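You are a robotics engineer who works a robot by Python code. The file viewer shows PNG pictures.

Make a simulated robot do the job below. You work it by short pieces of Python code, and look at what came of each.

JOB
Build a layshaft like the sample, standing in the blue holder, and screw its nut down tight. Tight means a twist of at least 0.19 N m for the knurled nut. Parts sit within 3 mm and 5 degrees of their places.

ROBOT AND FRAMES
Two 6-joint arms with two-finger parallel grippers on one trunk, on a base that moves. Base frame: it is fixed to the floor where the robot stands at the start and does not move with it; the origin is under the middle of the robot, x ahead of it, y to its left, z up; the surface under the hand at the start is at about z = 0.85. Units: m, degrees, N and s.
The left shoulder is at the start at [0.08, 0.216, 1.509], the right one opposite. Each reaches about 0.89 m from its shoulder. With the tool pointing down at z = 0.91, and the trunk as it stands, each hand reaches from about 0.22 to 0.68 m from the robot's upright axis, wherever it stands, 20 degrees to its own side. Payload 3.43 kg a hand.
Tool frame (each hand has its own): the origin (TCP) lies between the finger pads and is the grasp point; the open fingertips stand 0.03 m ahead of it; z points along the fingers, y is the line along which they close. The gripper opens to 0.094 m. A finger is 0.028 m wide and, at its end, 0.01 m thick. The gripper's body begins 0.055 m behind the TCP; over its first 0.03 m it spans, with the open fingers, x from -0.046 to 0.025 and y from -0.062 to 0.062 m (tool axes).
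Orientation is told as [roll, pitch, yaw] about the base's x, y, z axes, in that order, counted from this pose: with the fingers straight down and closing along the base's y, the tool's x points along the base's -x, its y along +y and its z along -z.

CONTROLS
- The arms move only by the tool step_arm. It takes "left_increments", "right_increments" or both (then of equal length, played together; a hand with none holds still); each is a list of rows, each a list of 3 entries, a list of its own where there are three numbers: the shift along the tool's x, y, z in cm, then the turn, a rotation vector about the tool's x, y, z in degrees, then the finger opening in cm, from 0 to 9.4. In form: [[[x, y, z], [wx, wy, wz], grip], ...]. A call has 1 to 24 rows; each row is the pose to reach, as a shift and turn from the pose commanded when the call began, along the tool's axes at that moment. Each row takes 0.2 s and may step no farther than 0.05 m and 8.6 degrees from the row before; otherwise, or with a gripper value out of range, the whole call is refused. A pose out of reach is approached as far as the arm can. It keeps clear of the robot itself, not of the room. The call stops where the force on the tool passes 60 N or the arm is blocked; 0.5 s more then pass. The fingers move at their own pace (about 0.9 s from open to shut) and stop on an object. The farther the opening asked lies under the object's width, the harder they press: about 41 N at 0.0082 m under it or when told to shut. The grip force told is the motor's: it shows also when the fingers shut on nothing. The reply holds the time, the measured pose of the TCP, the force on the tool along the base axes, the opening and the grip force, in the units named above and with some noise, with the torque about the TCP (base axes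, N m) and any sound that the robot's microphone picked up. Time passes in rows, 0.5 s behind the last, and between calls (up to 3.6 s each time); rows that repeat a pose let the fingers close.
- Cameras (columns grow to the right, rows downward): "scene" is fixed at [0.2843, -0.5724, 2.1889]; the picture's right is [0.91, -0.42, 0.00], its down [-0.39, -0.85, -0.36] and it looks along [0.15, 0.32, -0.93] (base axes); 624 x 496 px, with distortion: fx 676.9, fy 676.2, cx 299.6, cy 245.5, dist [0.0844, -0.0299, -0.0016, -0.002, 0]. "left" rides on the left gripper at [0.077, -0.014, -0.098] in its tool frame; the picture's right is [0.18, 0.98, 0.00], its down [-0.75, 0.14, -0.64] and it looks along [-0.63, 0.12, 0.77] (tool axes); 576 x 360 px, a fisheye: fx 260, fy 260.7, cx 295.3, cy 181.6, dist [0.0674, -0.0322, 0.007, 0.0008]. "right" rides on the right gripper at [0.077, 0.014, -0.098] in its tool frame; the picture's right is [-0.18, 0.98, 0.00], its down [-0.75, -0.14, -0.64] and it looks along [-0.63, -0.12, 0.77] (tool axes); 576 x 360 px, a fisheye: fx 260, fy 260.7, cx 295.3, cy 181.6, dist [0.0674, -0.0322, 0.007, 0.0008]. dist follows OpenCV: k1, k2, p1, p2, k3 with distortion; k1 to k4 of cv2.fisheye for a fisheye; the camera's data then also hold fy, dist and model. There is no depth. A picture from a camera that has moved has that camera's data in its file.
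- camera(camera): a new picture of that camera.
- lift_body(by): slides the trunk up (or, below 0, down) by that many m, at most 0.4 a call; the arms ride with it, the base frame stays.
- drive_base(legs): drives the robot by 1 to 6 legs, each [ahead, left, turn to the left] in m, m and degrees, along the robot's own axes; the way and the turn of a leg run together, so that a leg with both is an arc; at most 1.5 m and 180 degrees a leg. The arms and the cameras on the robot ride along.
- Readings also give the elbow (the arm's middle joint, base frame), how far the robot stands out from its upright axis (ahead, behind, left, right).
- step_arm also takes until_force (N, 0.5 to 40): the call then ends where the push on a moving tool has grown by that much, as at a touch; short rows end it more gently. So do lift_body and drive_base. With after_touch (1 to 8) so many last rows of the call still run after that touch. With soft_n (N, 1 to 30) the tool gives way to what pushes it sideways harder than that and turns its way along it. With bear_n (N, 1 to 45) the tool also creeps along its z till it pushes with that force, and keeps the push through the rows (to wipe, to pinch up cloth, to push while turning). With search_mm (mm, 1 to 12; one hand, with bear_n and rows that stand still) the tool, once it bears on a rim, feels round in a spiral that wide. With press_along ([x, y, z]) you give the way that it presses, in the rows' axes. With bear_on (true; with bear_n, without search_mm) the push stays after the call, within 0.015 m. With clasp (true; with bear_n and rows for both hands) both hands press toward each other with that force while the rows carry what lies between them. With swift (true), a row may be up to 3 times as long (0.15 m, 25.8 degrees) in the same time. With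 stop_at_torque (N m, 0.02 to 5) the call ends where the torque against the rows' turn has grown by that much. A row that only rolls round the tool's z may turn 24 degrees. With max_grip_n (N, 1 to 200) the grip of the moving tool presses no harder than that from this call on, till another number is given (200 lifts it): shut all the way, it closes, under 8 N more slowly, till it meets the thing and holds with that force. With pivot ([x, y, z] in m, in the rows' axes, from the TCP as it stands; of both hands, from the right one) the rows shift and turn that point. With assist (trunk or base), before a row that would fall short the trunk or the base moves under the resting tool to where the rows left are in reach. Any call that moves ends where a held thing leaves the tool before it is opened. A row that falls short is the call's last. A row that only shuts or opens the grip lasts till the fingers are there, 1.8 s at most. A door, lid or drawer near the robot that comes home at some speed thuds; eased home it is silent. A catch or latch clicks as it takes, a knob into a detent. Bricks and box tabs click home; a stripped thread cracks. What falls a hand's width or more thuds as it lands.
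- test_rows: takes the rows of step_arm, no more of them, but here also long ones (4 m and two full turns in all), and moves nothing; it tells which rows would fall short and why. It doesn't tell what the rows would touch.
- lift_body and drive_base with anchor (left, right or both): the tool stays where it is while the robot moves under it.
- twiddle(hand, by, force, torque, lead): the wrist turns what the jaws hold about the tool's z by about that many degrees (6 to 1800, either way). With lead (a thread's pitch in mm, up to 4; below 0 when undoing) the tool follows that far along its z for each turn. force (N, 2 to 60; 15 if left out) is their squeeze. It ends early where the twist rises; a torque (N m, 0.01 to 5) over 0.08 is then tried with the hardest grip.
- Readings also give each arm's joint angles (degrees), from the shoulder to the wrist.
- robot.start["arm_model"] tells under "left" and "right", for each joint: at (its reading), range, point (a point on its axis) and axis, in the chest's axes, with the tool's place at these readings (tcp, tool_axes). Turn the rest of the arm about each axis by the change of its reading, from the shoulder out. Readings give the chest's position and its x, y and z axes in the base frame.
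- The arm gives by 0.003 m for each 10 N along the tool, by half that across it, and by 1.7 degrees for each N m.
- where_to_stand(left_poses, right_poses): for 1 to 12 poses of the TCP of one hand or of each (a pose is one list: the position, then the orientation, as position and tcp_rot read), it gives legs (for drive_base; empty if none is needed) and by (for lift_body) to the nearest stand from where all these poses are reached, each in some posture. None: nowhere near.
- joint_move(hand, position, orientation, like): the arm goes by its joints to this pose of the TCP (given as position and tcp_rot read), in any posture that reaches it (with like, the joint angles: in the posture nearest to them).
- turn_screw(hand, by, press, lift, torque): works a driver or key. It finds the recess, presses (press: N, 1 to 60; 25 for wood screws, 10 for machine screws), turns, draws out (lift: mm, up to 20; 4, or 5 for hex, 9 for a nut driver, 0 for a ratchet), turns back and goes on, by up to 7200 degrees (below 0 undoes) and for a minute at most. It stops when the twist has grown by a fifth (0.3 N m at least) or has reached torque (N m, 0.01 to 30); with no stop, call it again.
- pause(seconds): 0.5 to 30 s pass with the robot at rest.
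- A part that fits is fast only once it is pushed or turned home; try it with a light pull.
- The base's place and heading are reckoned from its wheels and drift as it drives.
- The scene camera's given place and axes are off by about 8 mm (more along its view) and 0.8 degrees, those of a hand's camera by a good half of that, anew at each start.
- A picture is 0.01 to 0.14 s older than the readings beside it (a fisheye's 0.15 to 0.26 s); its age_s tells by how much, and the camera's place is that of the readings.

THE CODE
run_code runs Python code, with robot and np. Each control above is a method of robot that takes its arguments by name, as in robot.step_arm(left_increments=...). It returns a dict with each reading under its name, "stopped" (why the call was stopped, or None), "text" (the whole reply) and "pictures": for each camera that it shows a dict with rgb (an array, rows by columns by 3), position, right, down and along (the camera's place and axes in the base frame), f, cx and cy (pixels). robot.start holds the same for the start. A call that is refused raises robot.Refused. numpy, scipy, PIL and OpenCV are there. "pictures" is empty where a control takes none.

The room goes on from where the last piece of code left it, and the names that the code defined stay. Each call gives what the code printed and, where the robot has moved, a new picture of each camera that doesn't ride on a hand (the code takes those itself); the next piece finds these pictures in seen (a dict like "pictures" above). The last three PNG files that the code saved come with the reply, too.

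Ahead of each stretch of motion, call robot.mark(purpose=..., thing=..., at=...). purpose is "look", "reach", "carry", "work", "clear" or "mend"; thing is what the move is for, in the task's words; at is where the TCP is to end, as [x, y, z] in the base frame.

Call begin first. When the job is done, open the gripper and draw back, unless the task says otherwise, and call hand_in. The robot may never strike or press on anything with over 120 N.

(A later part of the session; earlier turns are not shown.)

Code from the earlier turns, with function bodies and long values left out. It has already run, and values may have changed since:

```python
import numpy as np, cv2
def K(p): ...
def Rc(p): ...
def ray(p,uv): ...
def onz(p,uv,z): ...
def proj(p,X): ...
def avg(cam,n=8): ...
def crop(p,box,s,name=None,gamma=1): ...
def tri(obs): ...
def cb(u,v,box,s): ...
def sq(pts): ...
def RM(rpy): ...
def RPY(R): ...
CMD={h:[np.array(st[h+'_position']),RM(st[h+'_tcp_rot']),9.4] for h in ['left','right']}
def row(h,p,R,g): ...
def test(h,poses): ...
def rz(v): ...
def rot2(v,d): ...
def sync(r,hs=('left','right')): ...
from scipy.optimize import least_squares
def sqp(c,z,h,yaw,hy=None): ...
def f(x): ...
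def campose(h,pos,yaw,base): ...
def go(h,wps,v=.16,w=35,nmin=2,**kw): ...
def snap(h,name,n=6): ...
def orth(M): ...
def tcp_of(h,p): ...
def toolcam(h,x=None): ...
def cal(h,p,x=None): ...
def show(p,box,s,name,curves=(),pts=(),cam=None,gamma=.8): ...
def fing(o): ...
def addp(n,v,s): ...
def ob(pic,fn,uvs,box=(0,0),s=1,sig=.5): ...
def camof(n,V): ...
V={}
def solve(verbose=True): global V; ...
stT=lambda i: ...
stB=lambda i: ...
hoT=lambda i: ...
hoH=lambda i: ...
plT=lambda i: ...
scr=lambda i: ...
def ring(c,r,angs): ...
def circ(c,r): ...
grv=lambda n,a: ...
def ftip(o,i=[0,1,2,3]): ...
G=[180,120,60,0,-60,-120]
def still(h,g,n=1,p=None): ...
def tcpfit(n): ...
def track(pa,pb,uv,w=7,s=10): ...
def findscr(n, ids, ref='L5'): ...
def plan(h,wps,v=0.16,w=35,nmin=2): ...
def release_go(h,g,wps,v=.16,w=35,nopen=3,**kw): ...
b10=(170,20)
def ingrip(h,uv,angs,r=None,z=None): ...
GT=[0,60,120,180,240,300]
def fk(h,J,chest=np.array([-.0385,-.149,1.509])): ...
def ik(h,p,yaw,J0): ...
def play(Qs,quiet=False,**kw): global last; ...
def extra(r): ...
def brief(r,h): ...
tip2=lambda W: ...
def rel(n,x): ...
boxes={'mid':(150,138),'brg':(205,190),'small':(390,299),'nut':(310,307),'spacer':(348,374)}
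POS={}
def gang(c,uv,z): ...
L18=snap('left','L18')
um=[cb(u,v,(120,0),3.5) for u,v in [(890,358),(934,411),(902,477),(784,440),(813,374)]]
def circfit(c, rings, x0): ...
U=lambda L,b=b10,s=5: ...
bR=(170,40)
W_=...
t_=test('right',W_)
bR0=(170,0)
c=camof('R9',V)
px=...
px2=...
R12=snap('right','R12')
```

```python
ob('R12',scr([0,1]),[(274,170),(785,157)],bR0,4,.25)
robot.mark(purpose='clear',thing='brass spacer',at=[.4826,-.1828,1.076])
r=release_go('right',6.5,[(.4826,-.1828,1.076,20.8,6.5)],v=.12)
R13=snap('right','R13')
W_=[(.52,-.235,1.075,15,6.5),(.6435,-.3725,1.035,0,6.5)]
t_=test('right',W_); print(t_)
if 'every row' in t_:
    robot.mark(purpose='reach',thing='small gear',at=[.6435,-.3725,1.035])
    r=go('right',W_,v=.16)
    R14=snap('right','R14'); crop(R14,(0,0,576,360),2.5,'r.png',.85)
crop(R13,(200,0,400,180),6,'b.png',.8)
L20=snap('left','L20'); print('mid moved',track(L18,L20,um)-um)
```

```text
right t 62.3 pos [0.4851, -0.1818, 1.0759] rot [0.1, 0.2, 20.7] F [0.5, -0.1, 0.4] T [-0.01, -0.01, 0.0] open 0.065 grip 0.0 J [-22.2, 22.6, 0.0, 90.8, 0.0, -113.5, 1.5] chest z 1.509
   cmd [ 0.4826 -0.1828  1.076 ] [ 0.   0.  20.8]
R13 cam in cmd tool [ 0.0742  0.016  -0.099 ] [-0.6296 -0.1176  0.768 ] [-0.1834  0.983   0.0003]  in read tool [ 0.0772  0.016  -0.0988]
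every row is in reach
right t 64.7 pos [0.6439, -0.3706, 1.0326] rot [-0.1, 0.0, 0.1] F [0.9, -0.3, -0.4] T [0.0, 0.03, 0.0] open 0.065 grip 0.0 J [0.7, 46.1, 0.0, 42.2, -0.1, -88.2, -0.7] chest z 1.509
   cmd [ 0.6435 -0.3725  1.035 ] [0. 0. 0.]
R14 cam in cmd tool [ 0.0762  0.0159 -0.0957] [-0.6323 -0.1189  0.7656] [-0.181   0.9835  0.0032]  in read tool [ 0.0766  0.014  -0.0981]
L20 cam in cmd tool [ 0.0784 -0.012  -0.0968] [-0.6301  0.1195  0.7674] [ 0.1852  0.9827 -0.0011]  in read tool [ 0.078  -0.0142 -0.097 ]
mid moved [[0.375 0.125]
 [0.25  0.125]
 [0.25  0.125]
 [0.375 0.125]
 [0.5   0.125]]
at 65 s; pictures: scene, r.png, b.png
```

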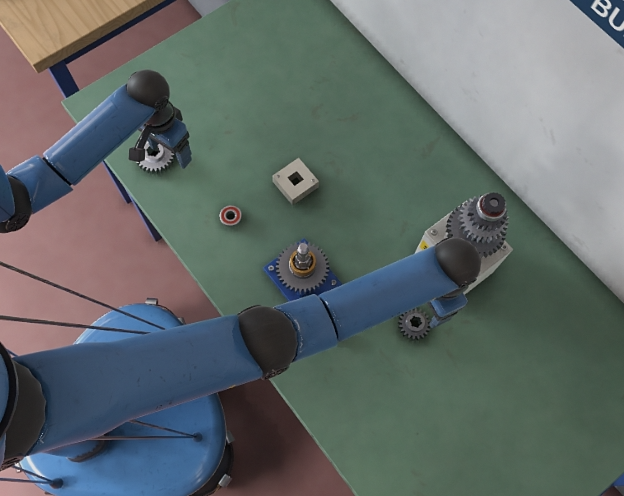

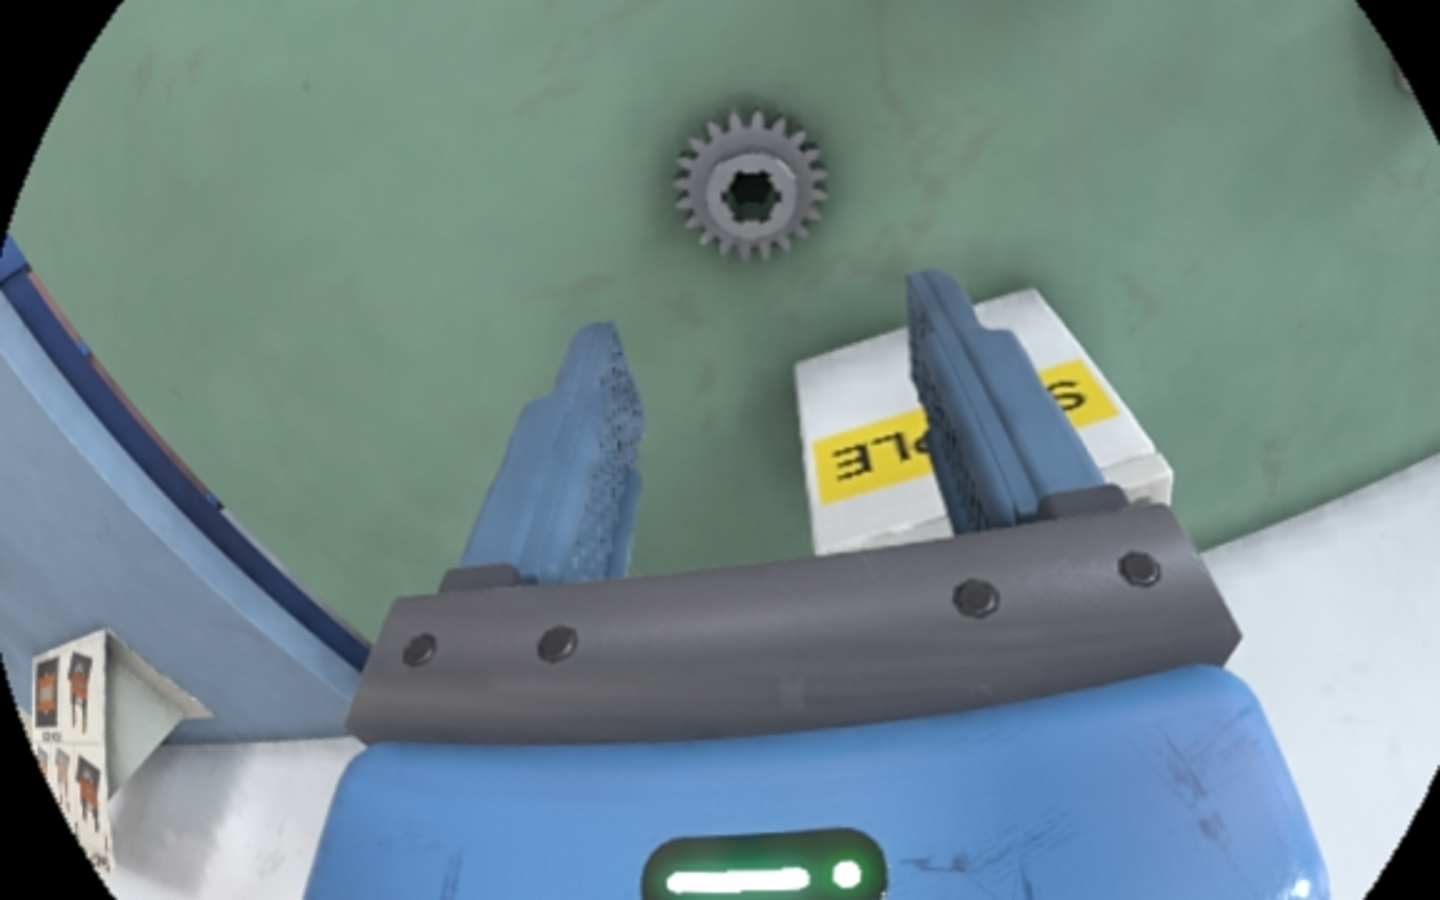

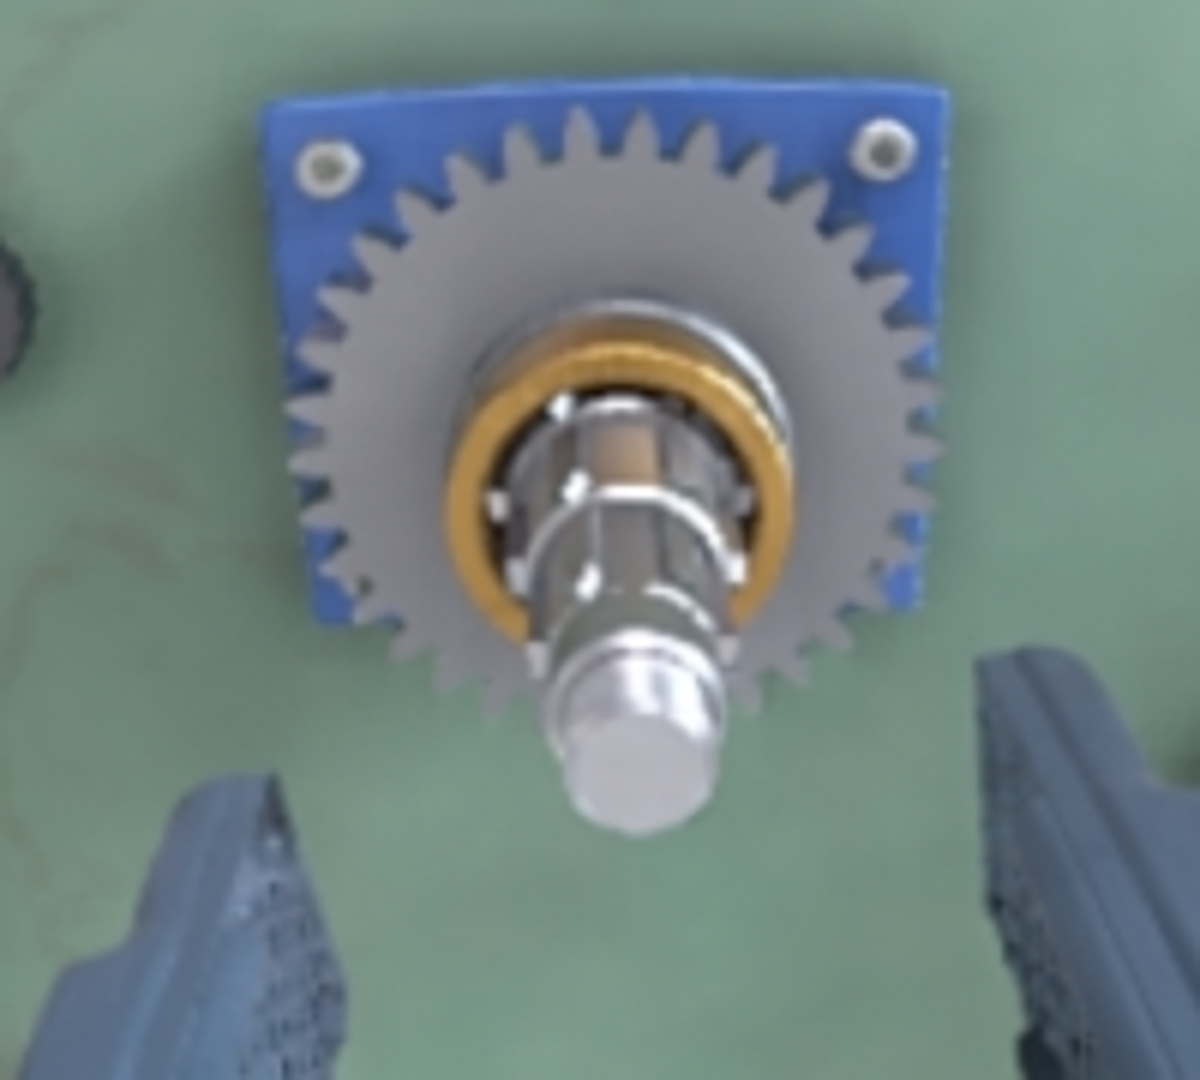

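```python
ob('R13',scr([0,1]),[(327,169),(884,151)],(200,0),6,.25); ob('R13',tip2,[(637,772)],(200,0),6,.3)
CMD['left'][0]=CMD['left'][0]+[-.0017,.0013,-.0003]
W_=[(.312,.206,.93,26,6.8),(.307,.2123,.918,25.4,6.6)]
t_=test('left',W_+[(.307,.2123,.89,25.4,6.6)]); print(t_)
if 'every row' in t_:
    robot.mark(purpose='reach',thing='middle gear',at=[.307,.2123,.895])
    r=go('left',W_,v=.08)
    L21=snap('left','L21')
    crop(L21,(170,20,420,260),5,'a.png',1.0)
```

```text
every row is in reach
left t 65.9 pos [0.3076, 0.2137, 0.9183] rot [-0.1, -0.2, 25.5] F [1.1, 0.2, -0.6] T [0.02, -0.03, -0.02] open 0.0658 grip 0.1 J [28.7, -8.1, 0.0, 100.8, 0.1, -92.4, -3.2] chest z 1.509
   cmd [0.307  0.2123 0.918 ] [ 0.   0.  25.4]
L21 cam in cmd tool [ 0.0764 -0.0129 -0.098 ] [-0.6324  0.1187  0.7655] [0.1871 0.9823 0.0022]  in read tool [ 0.0772 -0.0139 -0.0979]
at 66 s; pictures: scene, a.png
```

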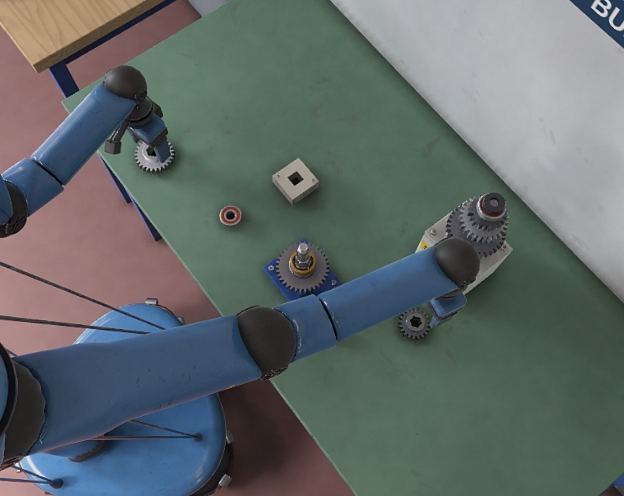

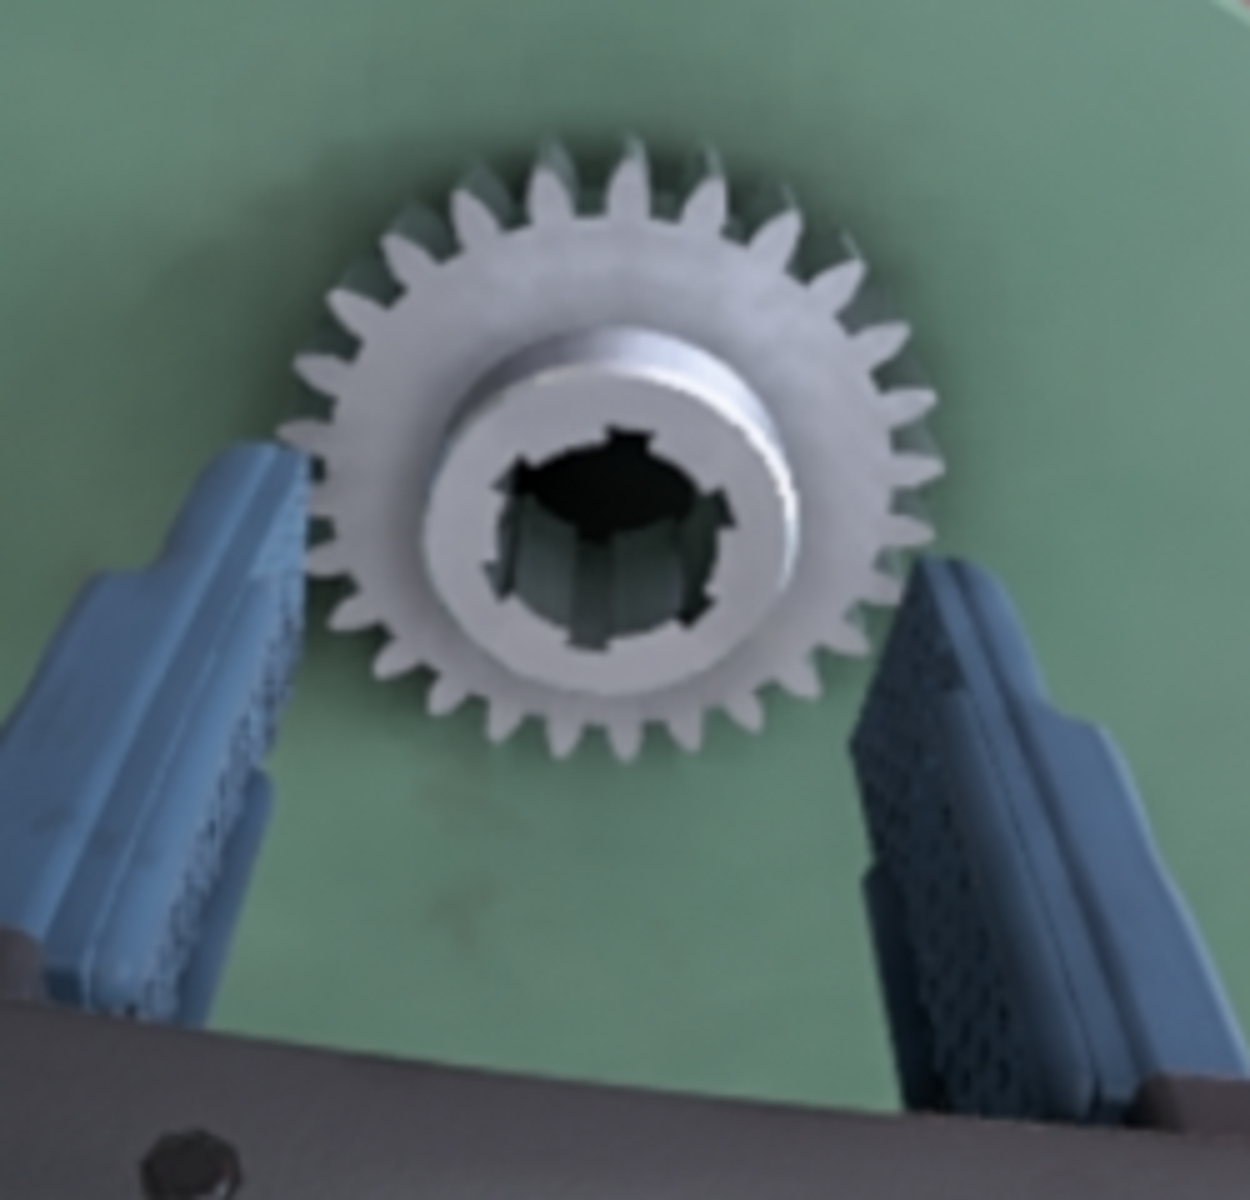

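```python
addp('mid',[.307,.212,.877,.0155,25.4],[.01,.01,.002,.003,5])
ob('L21',grv('mid',G),[(631,429),(730,505),(698,615),(587,648),(490,582),(507,472)],b10,5,.3)
ob('L18',grv('mid',[180,120,60,-60,-120]),um,sig=.4)
ob('L21',lambda W:ring([*W['mid'][:2],W['tz'][0]],W['mid'][3],[W['mid'][4]]),[(594,543)],b10,5,.5)
import io,contextlib
def qsolve(keys):
    with contextlib.redirect_stdout(io.StringIO()) as f: solve(False)
    L=f.getvalue().split('\n')
    for l in L:
        if l.split(' ')[0] in keys: print(l)
    print('..',L[-2][-150:])
qsolve(['mid','left','right','tip2','ho'])
c=camof('L21',V); m=V['mid']
tt=U([(632,157),(545,168),(718,178),(937,396),(946,466),(277,432),(329,625),(627,764),(820,695),(384,235),(864,262),(432,714)])
s=least_squares(lambda x:np.linalg.norm(onz(c,tt,x[0])[:,:2]-m[:2],axis=1)-x[1],[.864,.045]); print('disc',s.x,s.fun)
t,R=tcpfit('L21'); print(t,RPY(R))
```

```text
left [-0.0009  0.0031  0.0006 -0.0009 -0.0039 -0.0009] +- [0.0006 0.0003 0.0009 0.0016 0.0025 0.0014]
right [ 0.0004 -0.0055 -0.0044  0.0058  0.0029 -0.0008] +- [0.0006 0.0003 0.001  0.0019 0.0025 0.0013]
ho [ 0.4816 -0.1831  0.8898  0.0339  0.0137] +- [0.0006 0.0004 0.0011 0.0002 0.0005]
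tip2 [ 0.482  -0.1828  1.035 ] +- [0.0006 0.0003 0.01  ]
mid [ 0.3064  0.2126  0.8772  0.0153 25.7499] +- [0.0008 0.0008 0.0012 0.0001 0.2947]
.. ), ('R11', 0.27), ('R11', 0.18), ('TR', 0.45), ('TR', 0.16), ('R12', 0.03), ('R13', 0.19), ('R13', 0.22), ('L21', 0.27), ('L18', 0.25), ('L21', 0.32)]
disc [0.8646 0.0433] [ 0.0003 -0.0005 -0.0003  0.0001  0.0002 -0.0001  0.0001  0.0003 -0.0003  0.0001  0.0003 -0.0003]
[0.3082 0.213  0.9187] [-0.2347 -0.1889 25.5314]
at 66 s; pictures: none, as the robot has not moved
```

```python
CMD['left'][0]=CMD['left'][0]+[.0008,.0008,.0002]
r=go('left',[(.3064,.2126,.897,25.6,6.2)],v=.04)
if abs(r['left_contact_force'][2])<4: r=play({'left':still('left',0,3)})
L22=snap('left','L22')
crop(L22,(150,40,430,270),5,'b.png',1)
W_=[(.309,.211,.925,25,0),(.43,.10,1.02,8,0),(.50,-.085,1.088,-12,0),(.486,-.17,1.092,-17.6,0),(.482,-.183,1.085,-17.6,0)]
print(test('left',W_))
```

```text
left t 67.3 pos [0.3092, 0.2124, 0.8953] rot [0.0, -0.1, 25.5] F [0.3, 0.0, -0.6] T [0.01, -0.04, 0.0] open 0.0618 grip 0.1 J [28.4, -7.9, 0.0, 96.6, 0.0, -88.6, -2.9] chest z 1.509
   cmd [0.3064 0.2126 0.897 ] [ 0.   0.  25.6]
left t 68.9 pos [0.3072, 0.2122, 0.8948] rot [0.0, -0.1, 25.5] F [-0.4, -0.2, 1.0] T [-0.25, -0.12, 0.01] open 0.0457 grip 40.7 J [28.4, -7.8, 0.0, 96.6, 0.0, -88.7, -2.9] chest z 1.509
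   cmd [0.3064 0.2126 0.897 ] [ 0.   0.  25.6]
L22 cam in cmd tool [ 0.0771 -0.016  -0.0957] [-0.6335  0.121   0.7643] [0.1875 0.9822 0.    ]  in read tool [ 0.0774 -0.0154 -0.098 ]
every row is in reach
at 69 s; pictures: scene, b.png
```

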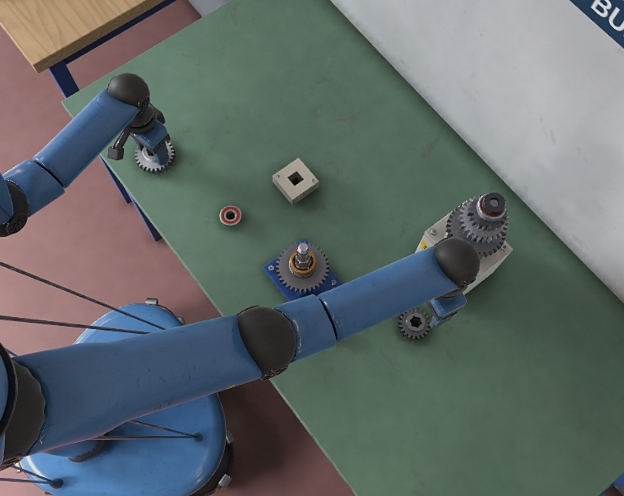

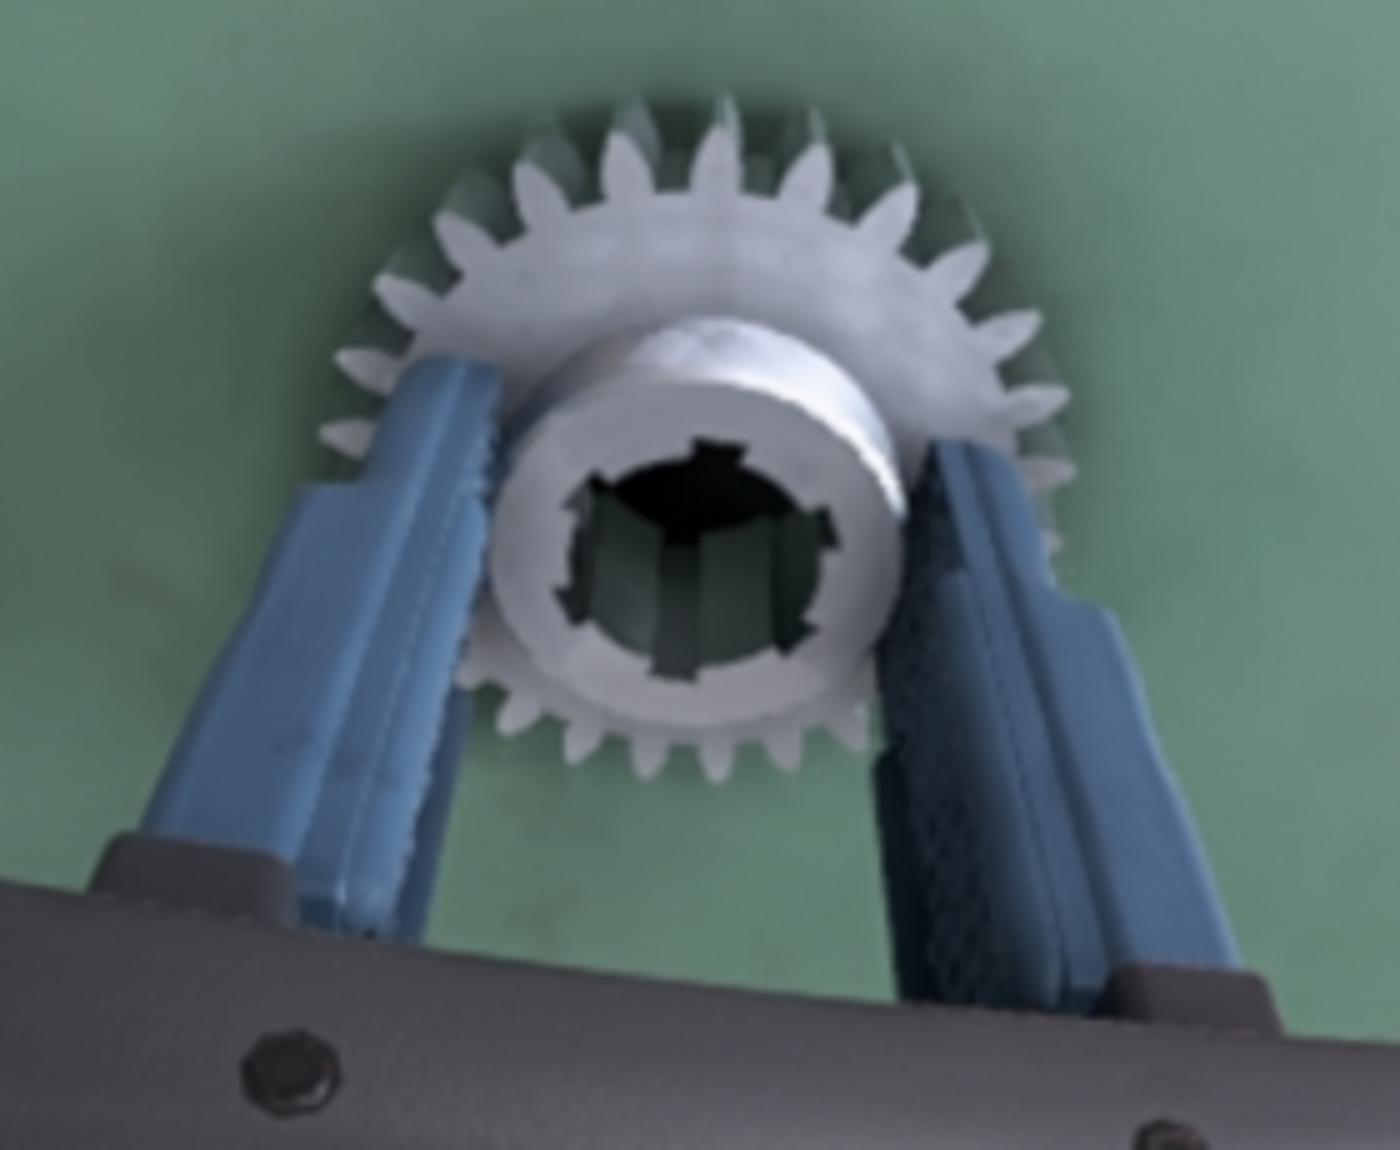

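```python
ug=np.array([cb(u,v,(150,40),5) for u,v in [(721,440),(833,523),(803,644),(675,678),(563,607),(578,486)]])
gx=ingrip('left',ug,GT,.0153,.0178)
def aim(x,yaw,c=None):
    c=V['tip2'][:2] if c is None else c
    return c-(RM([0,0,yaw])@x[:3])[:2]
yw=-17.7+gx[4]   # tool angle runs against the base's yaw
ax,ay=aim(gx,yw); print(ax,ay,yw)
robot.mark(purpose='carry',thing='middle gear',at=[ax,ay,1.001])
r=go('left',[(.309,.211,.925,25,0),(.43,.10,1.02,8,0),(.50,-.085,1.088,-12,0),(ax+.004,ay+.013,1.092,yw,0),(ax,ay,1.086,yw,0)],v=.15)
if not r['bad']: r=go('left',[(ax,ay,1.061,yw,0)],v=.022,until_force=6)
L23=snap('left','L23')
crop(L23,(150,0,430,270),5,'b.png',.9)
```

```text
in tool [ 0.0002 -0.0001  0.0175  0.0154 -0.5813] 0.5477459554774669
0.4821760792352791 -0.18273716150097352 -18.281340410231888
left t 73.2 pos [0.4822, -0.1829, 1.0822] rot [0.2, 0.1, -18.3] F [0.1, 0.6, -5.8] T [0.0, -0.02, 0.01] open 0.0457 grip 40.4 J [-29.8, 27.4, 0.0, 84.5, -0.2, -111.9, 11.3] chest z 1.5089
   cmd [ 0.4822 -0.1827  1.086 ] [  0.       0.     -18.2813]
left t 75.1 pos [0.4834, -0.1829, 1.058] rot [0.2, 0.1, -18.3] F [0.7, 0.2, -5.9] T [0.0, 0.01, 0.03] open 0.0457 grip 41.1 J [-29.7, 26.7, 0.0, 81.2, -0.2, -107.9, 11.2] chest z 1.5089
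   cmd [ 0.4822 -0.1827  1.061 ] [  0.       0.     -18.2813]
L23 cam in cmd tool [ 0.075  -0.0156 -0.095 ] [-0.629   0.1196  0.7681] [ 0.1846  0.9828 -0.0017]  in read tool [ 0.0764 -0.0155 -0.0979]
at 75 s; pictures: scene, b.png
```

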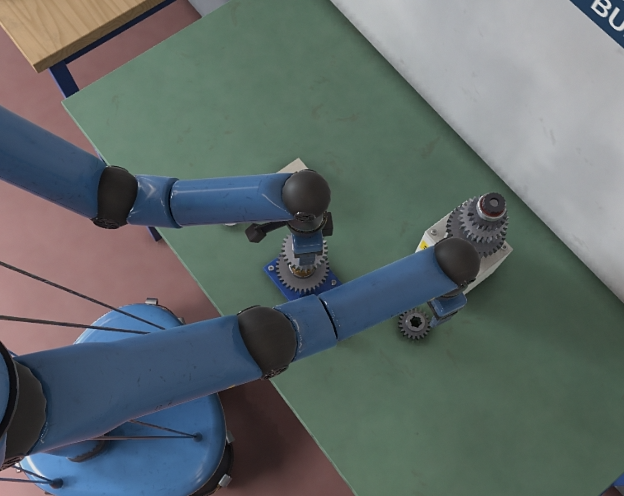

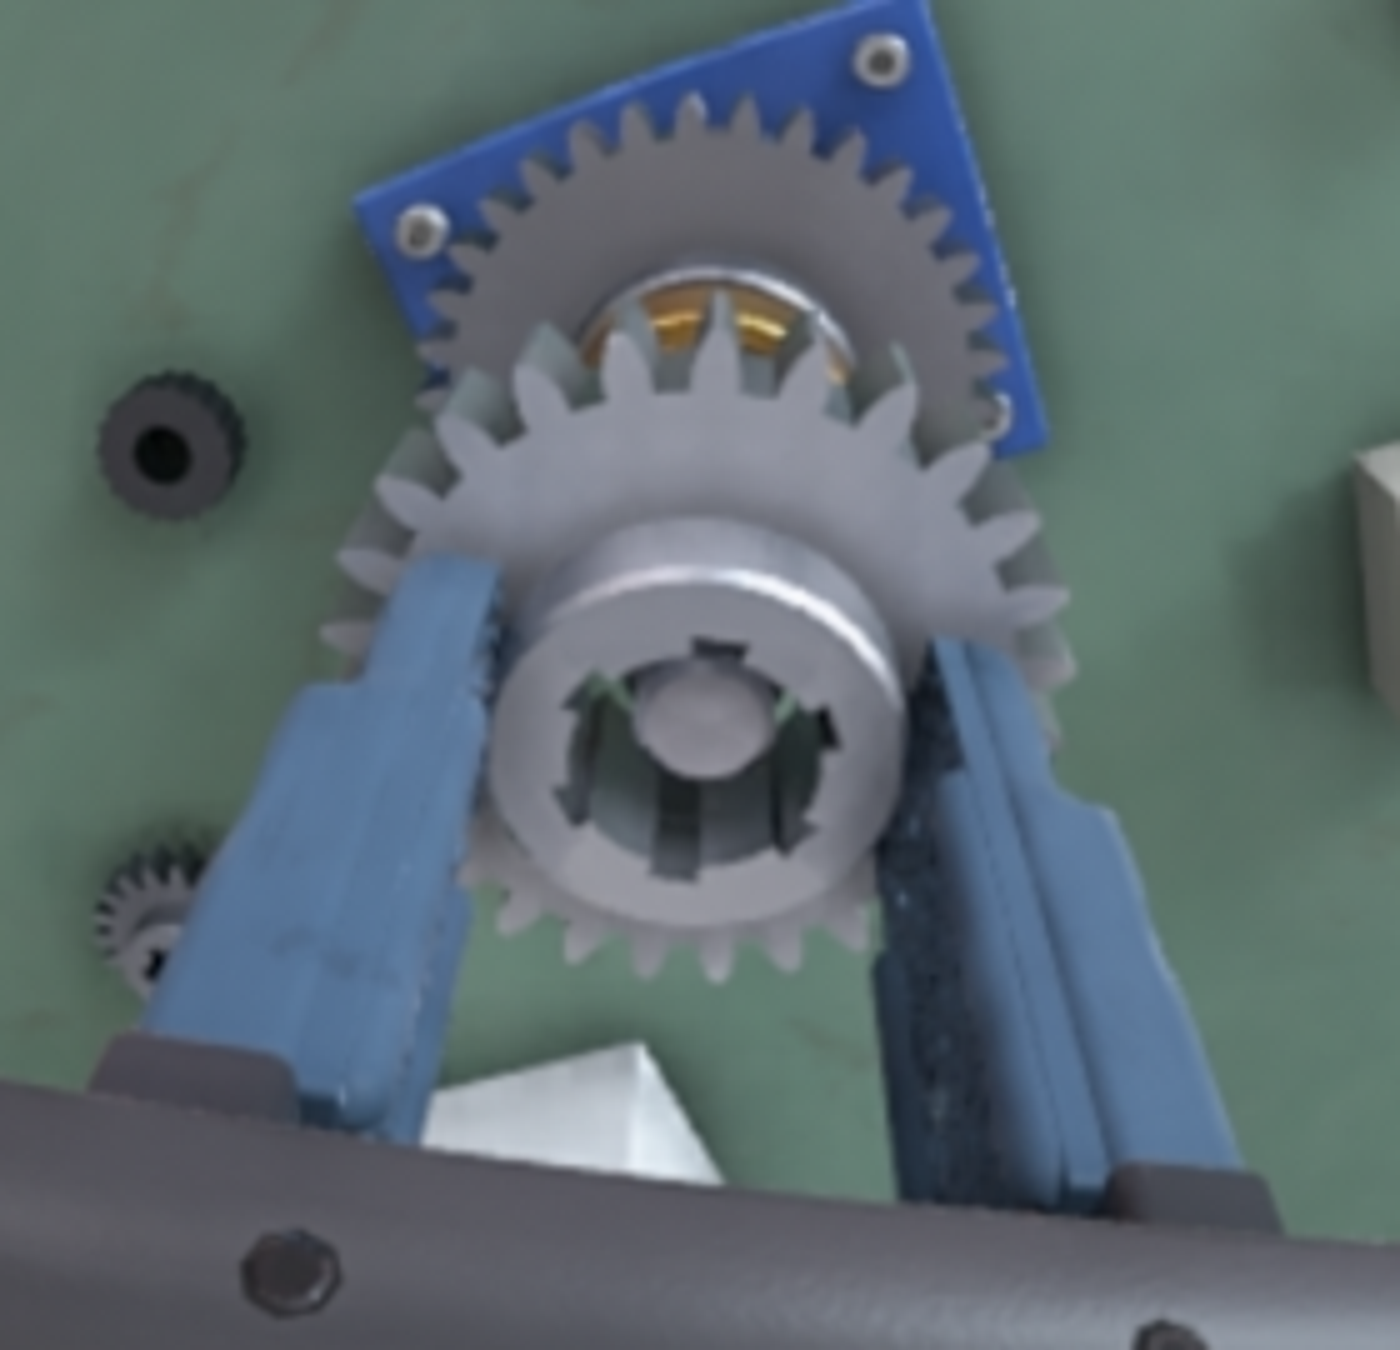

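```python
ob('L23',tip2,[(705,724)],(150,0),5,.4); ob('L23',scr([0,1]),[(421,232),(882,61)],(150,0),5,.25); ob('L23',lambda W:W['nut'],[(163,454)],(150,0),5,.3)
qsolve(['tip2','ho'])
t,R=rel('L23',gx)
off=tip2(V)[:2]-(t+R@gx[:3])[:2]; print(off)
if np.linalg.norm(off)<.004:
    CMD['left'][0]=t.copy(); ax,ay=t[:2]+off
    r=go('left',[(ax,ay,t[2]-.002,yw,0),(ax,ay,t[2]-.008,yw,0),(ax-.0003,ay-.0002,.995,yw,0)],v=.018,until_force=10)
    L24=snap('left','L24')
    crop(L24,(150,0,430,270),4,'b.png',.9)
```

```text
ho [ 0.4816 -0.1831  0.8899  0.0339  0.0137] +- [0.0006 0.0003 0.0011 0.0002 0.0005]
tip2 [ 0.4819 -0.1828  1.035 ] +- [0.0006 0.0003 0.01  ]
.. , ('TR', 0.17), ('R12', 0.03), ('R13', 0.19), ('R13', 0.22), ('L21', 0.27), ('L18', 0.25), ('L21', 0.32), ('L23', 0.06), ('L23', 0.07), ('L23', 0.04)]
L23 tcp [ 0.484  -0.1841  1.0584] [  0.019    0.1138 -18.2396] tip in tool [0.0023 0.0005 0.0227] part world [ 0.4837 -0.1841  1.0408] tip [ 0.4819 -0.1828  1.0356] holder [ 0.4816 -0.1831]
[-0.0018  0.0013]
>> stopped in row 20 (left hand): the force on the tool changed by as much as was asked; the commanded pose now lies on the row's line, as far along as the tool got
left t 79.5 pos [0.4812, -0.1818, 1.004] rot [0.2, 0.0, -18.3] F [1.0, 1.0, -5.5] T [0.0, -0.05, -0.02] open 0.0457 grip 41.1 J [-29.7, 25.1, 0.0, 73.9, -0.2, -99.0, 11.3] chest z 1.5088
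   cmd [ 0.4819 -0.183   1.004 ] [  0.       0.     -18.2813]
L24 cam in cmd tool [ 0.0772 -0.0148 -0.098 ] [-0.6317  0.1208  0.7657] [ 0.1845  0.9828 -0.0029]  in read tool [ 0.0761 -0.0154 -0.0981]
at 80 s; pictures: scene, b.png
```

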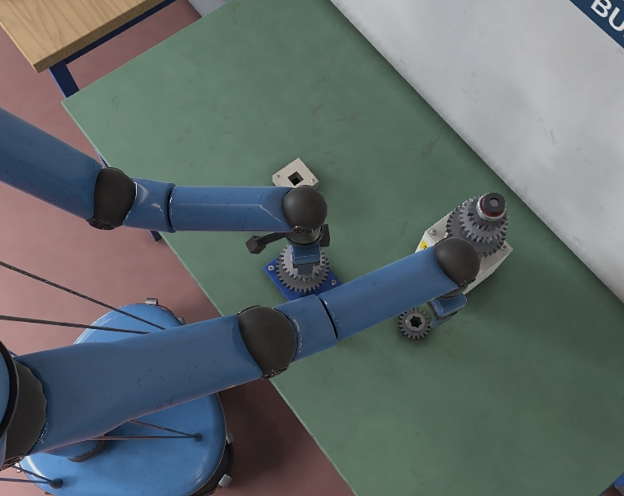

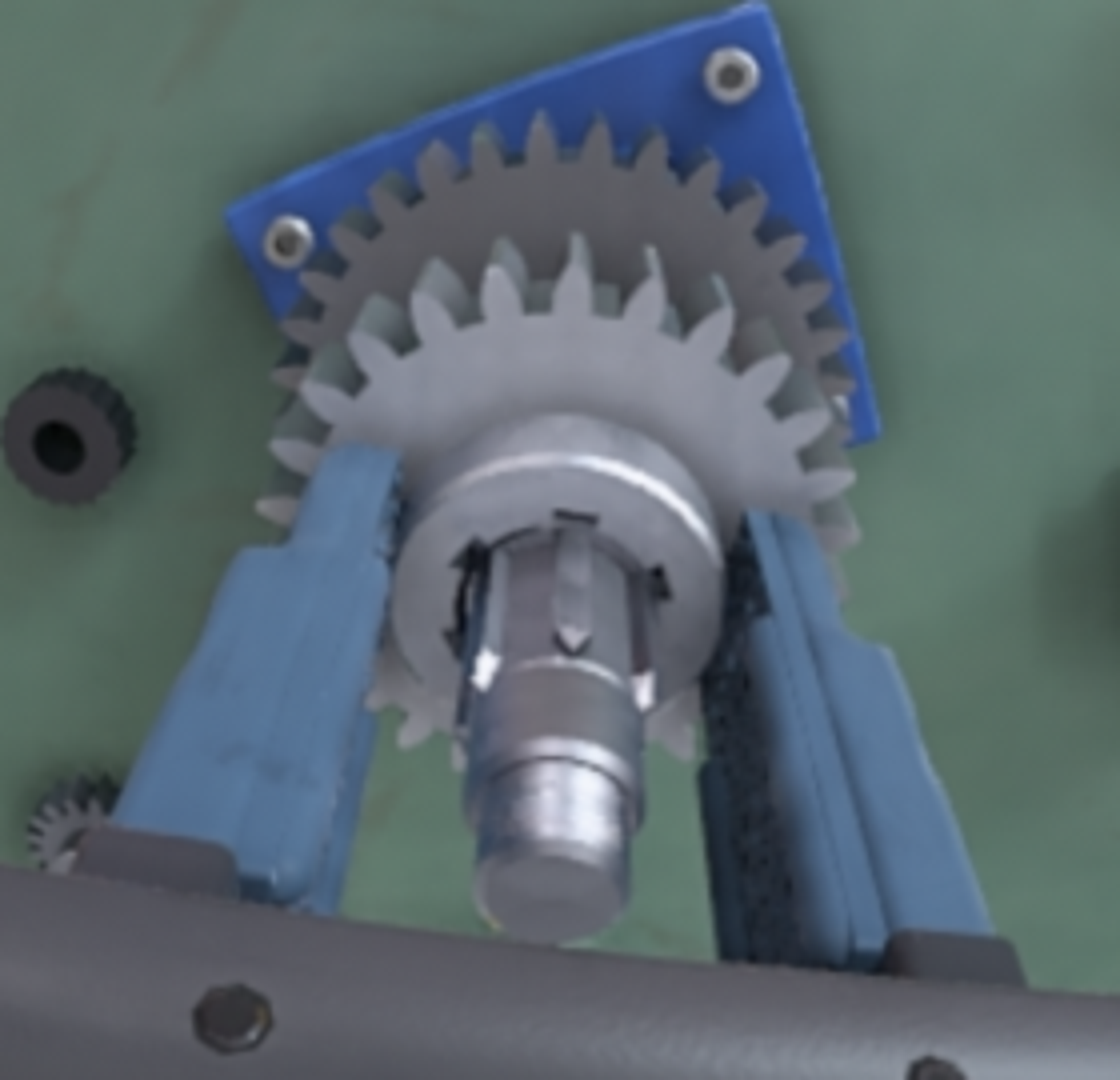

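```python
robot.mark(purpose='clear',thing='middle gear',at=[.4819,-.183,1.077])
r=release_go('left',6.2,[(.4819,-.183,1.077,yw,6.2)],v=.12)
L25=snap('left','L25')
robot.mark(purpose='reach',thing='bearing',at=[.400,.005,1.038])
r=go('left',[(.472,-.115,1.074,-17.7,6.2),(.400,.005,1.038,-17.7,6.2)],v=.15)
if not r['bad']:
    robot.mark(purpose='reach',thing='small gear',at=[.6435,-.3725,.896])
    r=robot.lift_body(by=-.115); last=r; extra(r)
    for h in CMD: CMD[h][0]=CMD[h][0]+[0,0,-.115]; brief(r,h)
    L26=snap('left','L26'); R15=snap('right','R15')
    show(L26,(170,20,420,260),5,'a.png',[circ(POS['brg'],.023)],cam=camof('L26',V),gamma=1)
    show(R15,(170,20,420,260),5,'b.png',[circ(POS['small'],.02)],cam=camof('R15',V))
```

```text
left t 81.7 pos [0.4813, -0.1829, 1.0773] rot [0.2, -0.1, -18.2] F [0.1, 0.8, 0.4] T [0.0, 0.02, 0.01] open 0.0616 grip 0.0 J [-29.7, 26.9, 0.0, 84.3, -0.2, -111.1, 11.3] chest z 1.5096
   cmd [ 0.4819 -0.183   1.077 ] [  0.       0.     -18.2813]
L25 cam in cmd tool [ 0.0781 -0.0148 -0.0963] [-0.6317  0.1231  0.7654] [ 0.1861  0.9826 -0.0043]  in read tool [ 0.0773 -0.0143 -0.0962]
left t 84.0 pos [0.3984, 0.004, 1.0369] rot [0.2, 0.1, -17.7] F [-0.1, 0.0, -0.3] T [-0.02, 0.03, 0.0] open 0.0616 grip 0.2 J [-10.0, 3.0, 0.0, 110.3, -0.2, -113.3, -8.0] chest z 1.5096
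   cmd [0.4   0.005 1.038] [  0.    0.  -17.7]
left t 85.9 pos [0.3973, 0.0044, 0.9209] rot [0.2, 0.1, -17.7] F [-0.5, 0.4, -0.4] T [0.0, -0.02, 0.03] open 0.0616 grip 0.1 J [-10.1, 3.1, 0.0, 110.3, -0.2, -113.3, -7.9] chest z 1.3936
   cmd [0.4   0.005 0.923] [  0.    0.  -17.7]
right t 85.9 pos [0.6434, -0.3696, 0.9188] rot [-0.2, -0.2, 0.0] F [0.1, -0.3, 0.0] T [0.02, 0.0, 0.02] open 0.065 grip 0.1 J [0.6, 45.9, 0.0, 42.6, -0.2, -88.4, -0.6] chest z 1.3936
   cmd [ 0.6435 -0.3725  0.92  ] [0. 0. 0.]
L26 cam in cmd tool [ 0.0798 -0.0154 -0.0959] [-0.631   0.1212  0.7663] [ 0.184   0.983  -0.0039]  in read tool [ 0.0776 -0.0137 -0.0979]
R15 cam in cmd tool [ 0.0761  0.0176 -0.0959] [-0.6347 -0.1191  0.7635] [-0.1807  0.9835  0.0033]  in read tool [ 0.0757  0.0144 -0.0974]
at 86 s; pictures: scene, a.png, b.png
```

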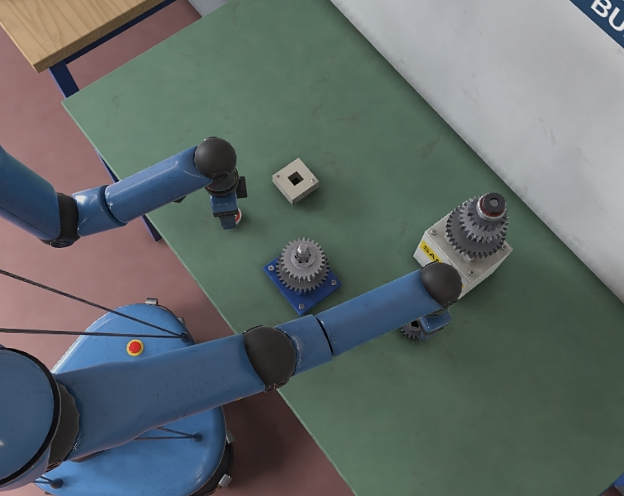

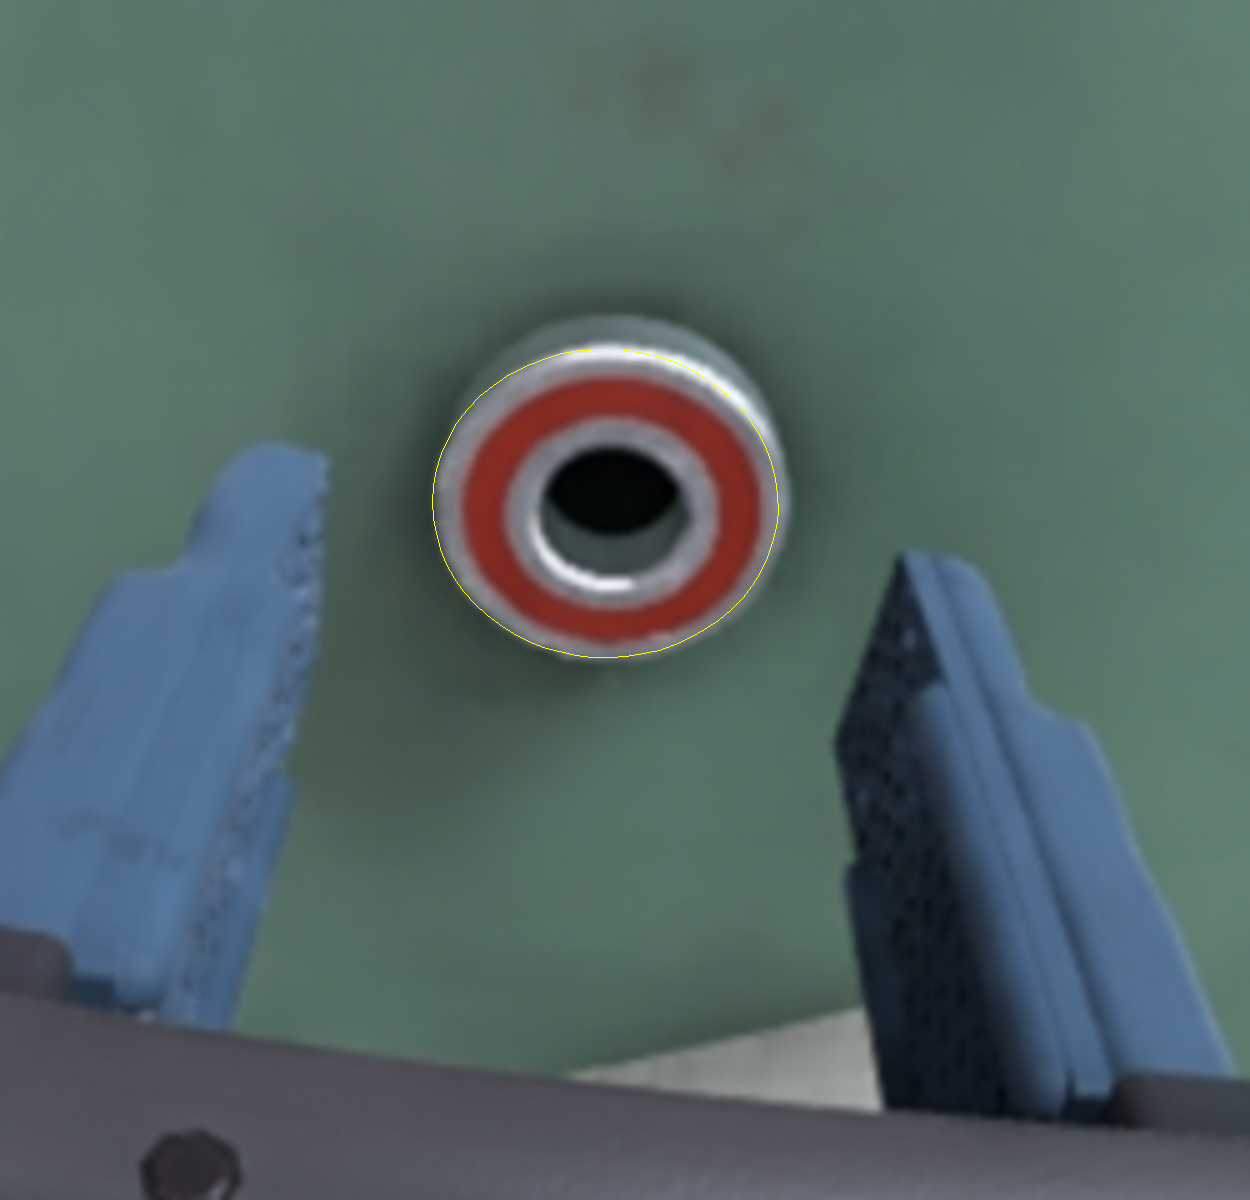

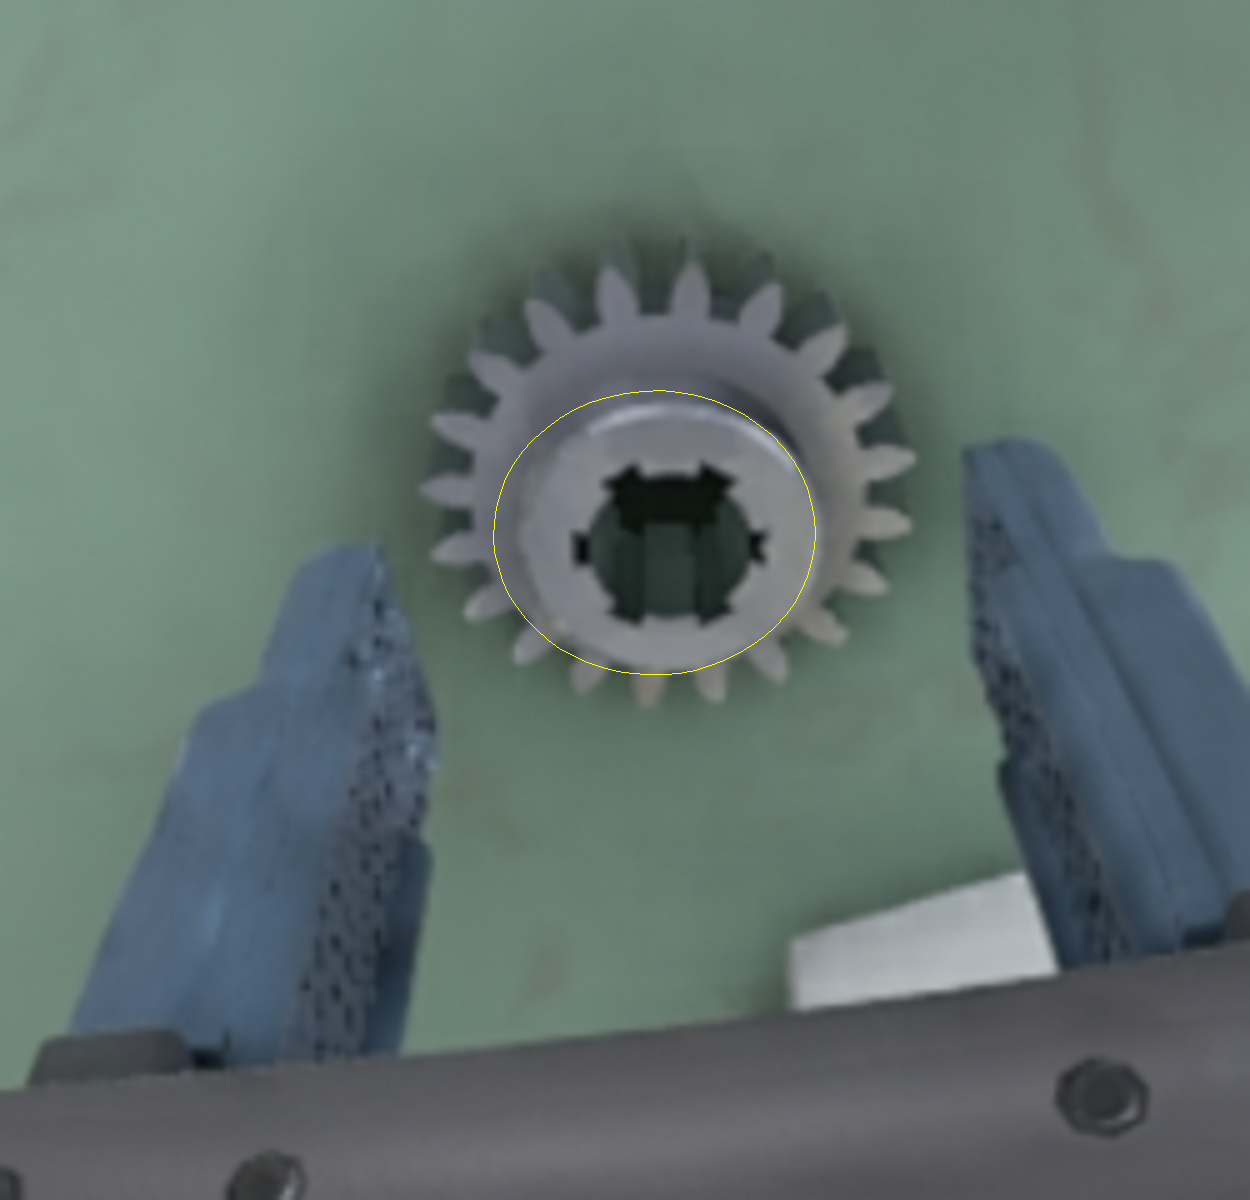

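```python
addp('small',[.644,-.371,.877,.012,21],[.01,.01,.002,.003,5])
# image order clockwise from upper left
GS=[180,120,60,0,-60,-120]
us=[(621,471),(719,470),(769,545),(716,619),(625,620),(572,548)]
ob('R15',grv('small',GS),us,b10,5,.3)
ob('R15',lambda W:ring([*W['small'][:2],W['tz'][0]],W['small'][3],W['small'][4]+np.array([0,-60])),[(710,524),(630,526)],b10,5,.8)
ob('R14',lambda W:W['small'][:3],[(751.5,196)],(0,0),2.5,.4)
ob('S0',lambda W:W['small'][:3],[(258,228)],boxes['small'],10,.4)
qsolve(['small','right','left'])
c=camof('R15',V); m=V['small']
tt=U([(693,262),(609,268),(778,284),(917,456),(913,524),(418,490),(430,557),(648,708),(718,704),(514,663),(848,639),(470,351)])
s=least_squares(lambda x:np.linalg.norm(onz(c,tt,x[0])[:,:2]-m[:2],axis=1)-x[1],[.864,.033]); print('disc',s.x,s.fun)
t,R=tcpfit('R15'); print(t,RPY(R))
c=camof('L26',V)
bx=circfit(c,[(U([(461,508),(761,508),(612,375),(610,643)]),lambda x:x[2],lambda x:x[3]),(U([(505,513),(719,513),(612,418),(610,609)]),lambda x:x[2],lambda x:x[4]),(U([(434,502),(790,502),(610,660)]),lambda x:x[2]-.0005,lambda x:x[5]),(U([(614,314)]),lambda x:.8505,lambda x:x[5])],[.4,.005,.864,.02,.014,.0235])
print(tcpfit('L26')[0])
```

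```text
left [-0.0008  0.003   0.0004 -0.0012 -0.0037 -0.0012] +- [0.0006 0.0003 0.0009 0.0016 0.0024 0.0014]
right [ 0.0004 -0.0056 -0.0047  0.0053  0.0037 -0.0008] +- [0.0006 0.0003 0.0009 0.0019 0.0024 0.0013]
small [ 0.6454 -0.3723  0.8762  0.0122 20.9849] +- [0.0008 0.0007 0.0011 0.0001 0.4352]
.. , ('L21', 0.27), ('L18', 0.25), ('L21', 0.33), ('L23', 0.08), ('L23', 0.07), ('L23', 0.03), ('R15', 0.22), ('R15', 0.39), ('R14', 0.31), ('S0', 0.29)]
disc [0.8646 0.0333] [-0.     -0.     -0.0001  0.0001 -0.0002  0.0001  0.0002 -0.0001 -0.0001  0.0001 -0.0001 -0.    ]
[ 0.6453 -0.3705  0.9188] [-0.2122 -0.2359  0.1874]
[0.4002 0.0059 0.8637 0.0199 0.0142 0.0235] [ 0.0556 -0.1198  0.0059  0.0583 -0.076   0.0199 -0.1165  0.1727  0.1252  0.2053 -0.3247 -0.0057]
[0.3973 0.0048 0.9213]
at 86 s; pictures: none, as the robot has not moved
```

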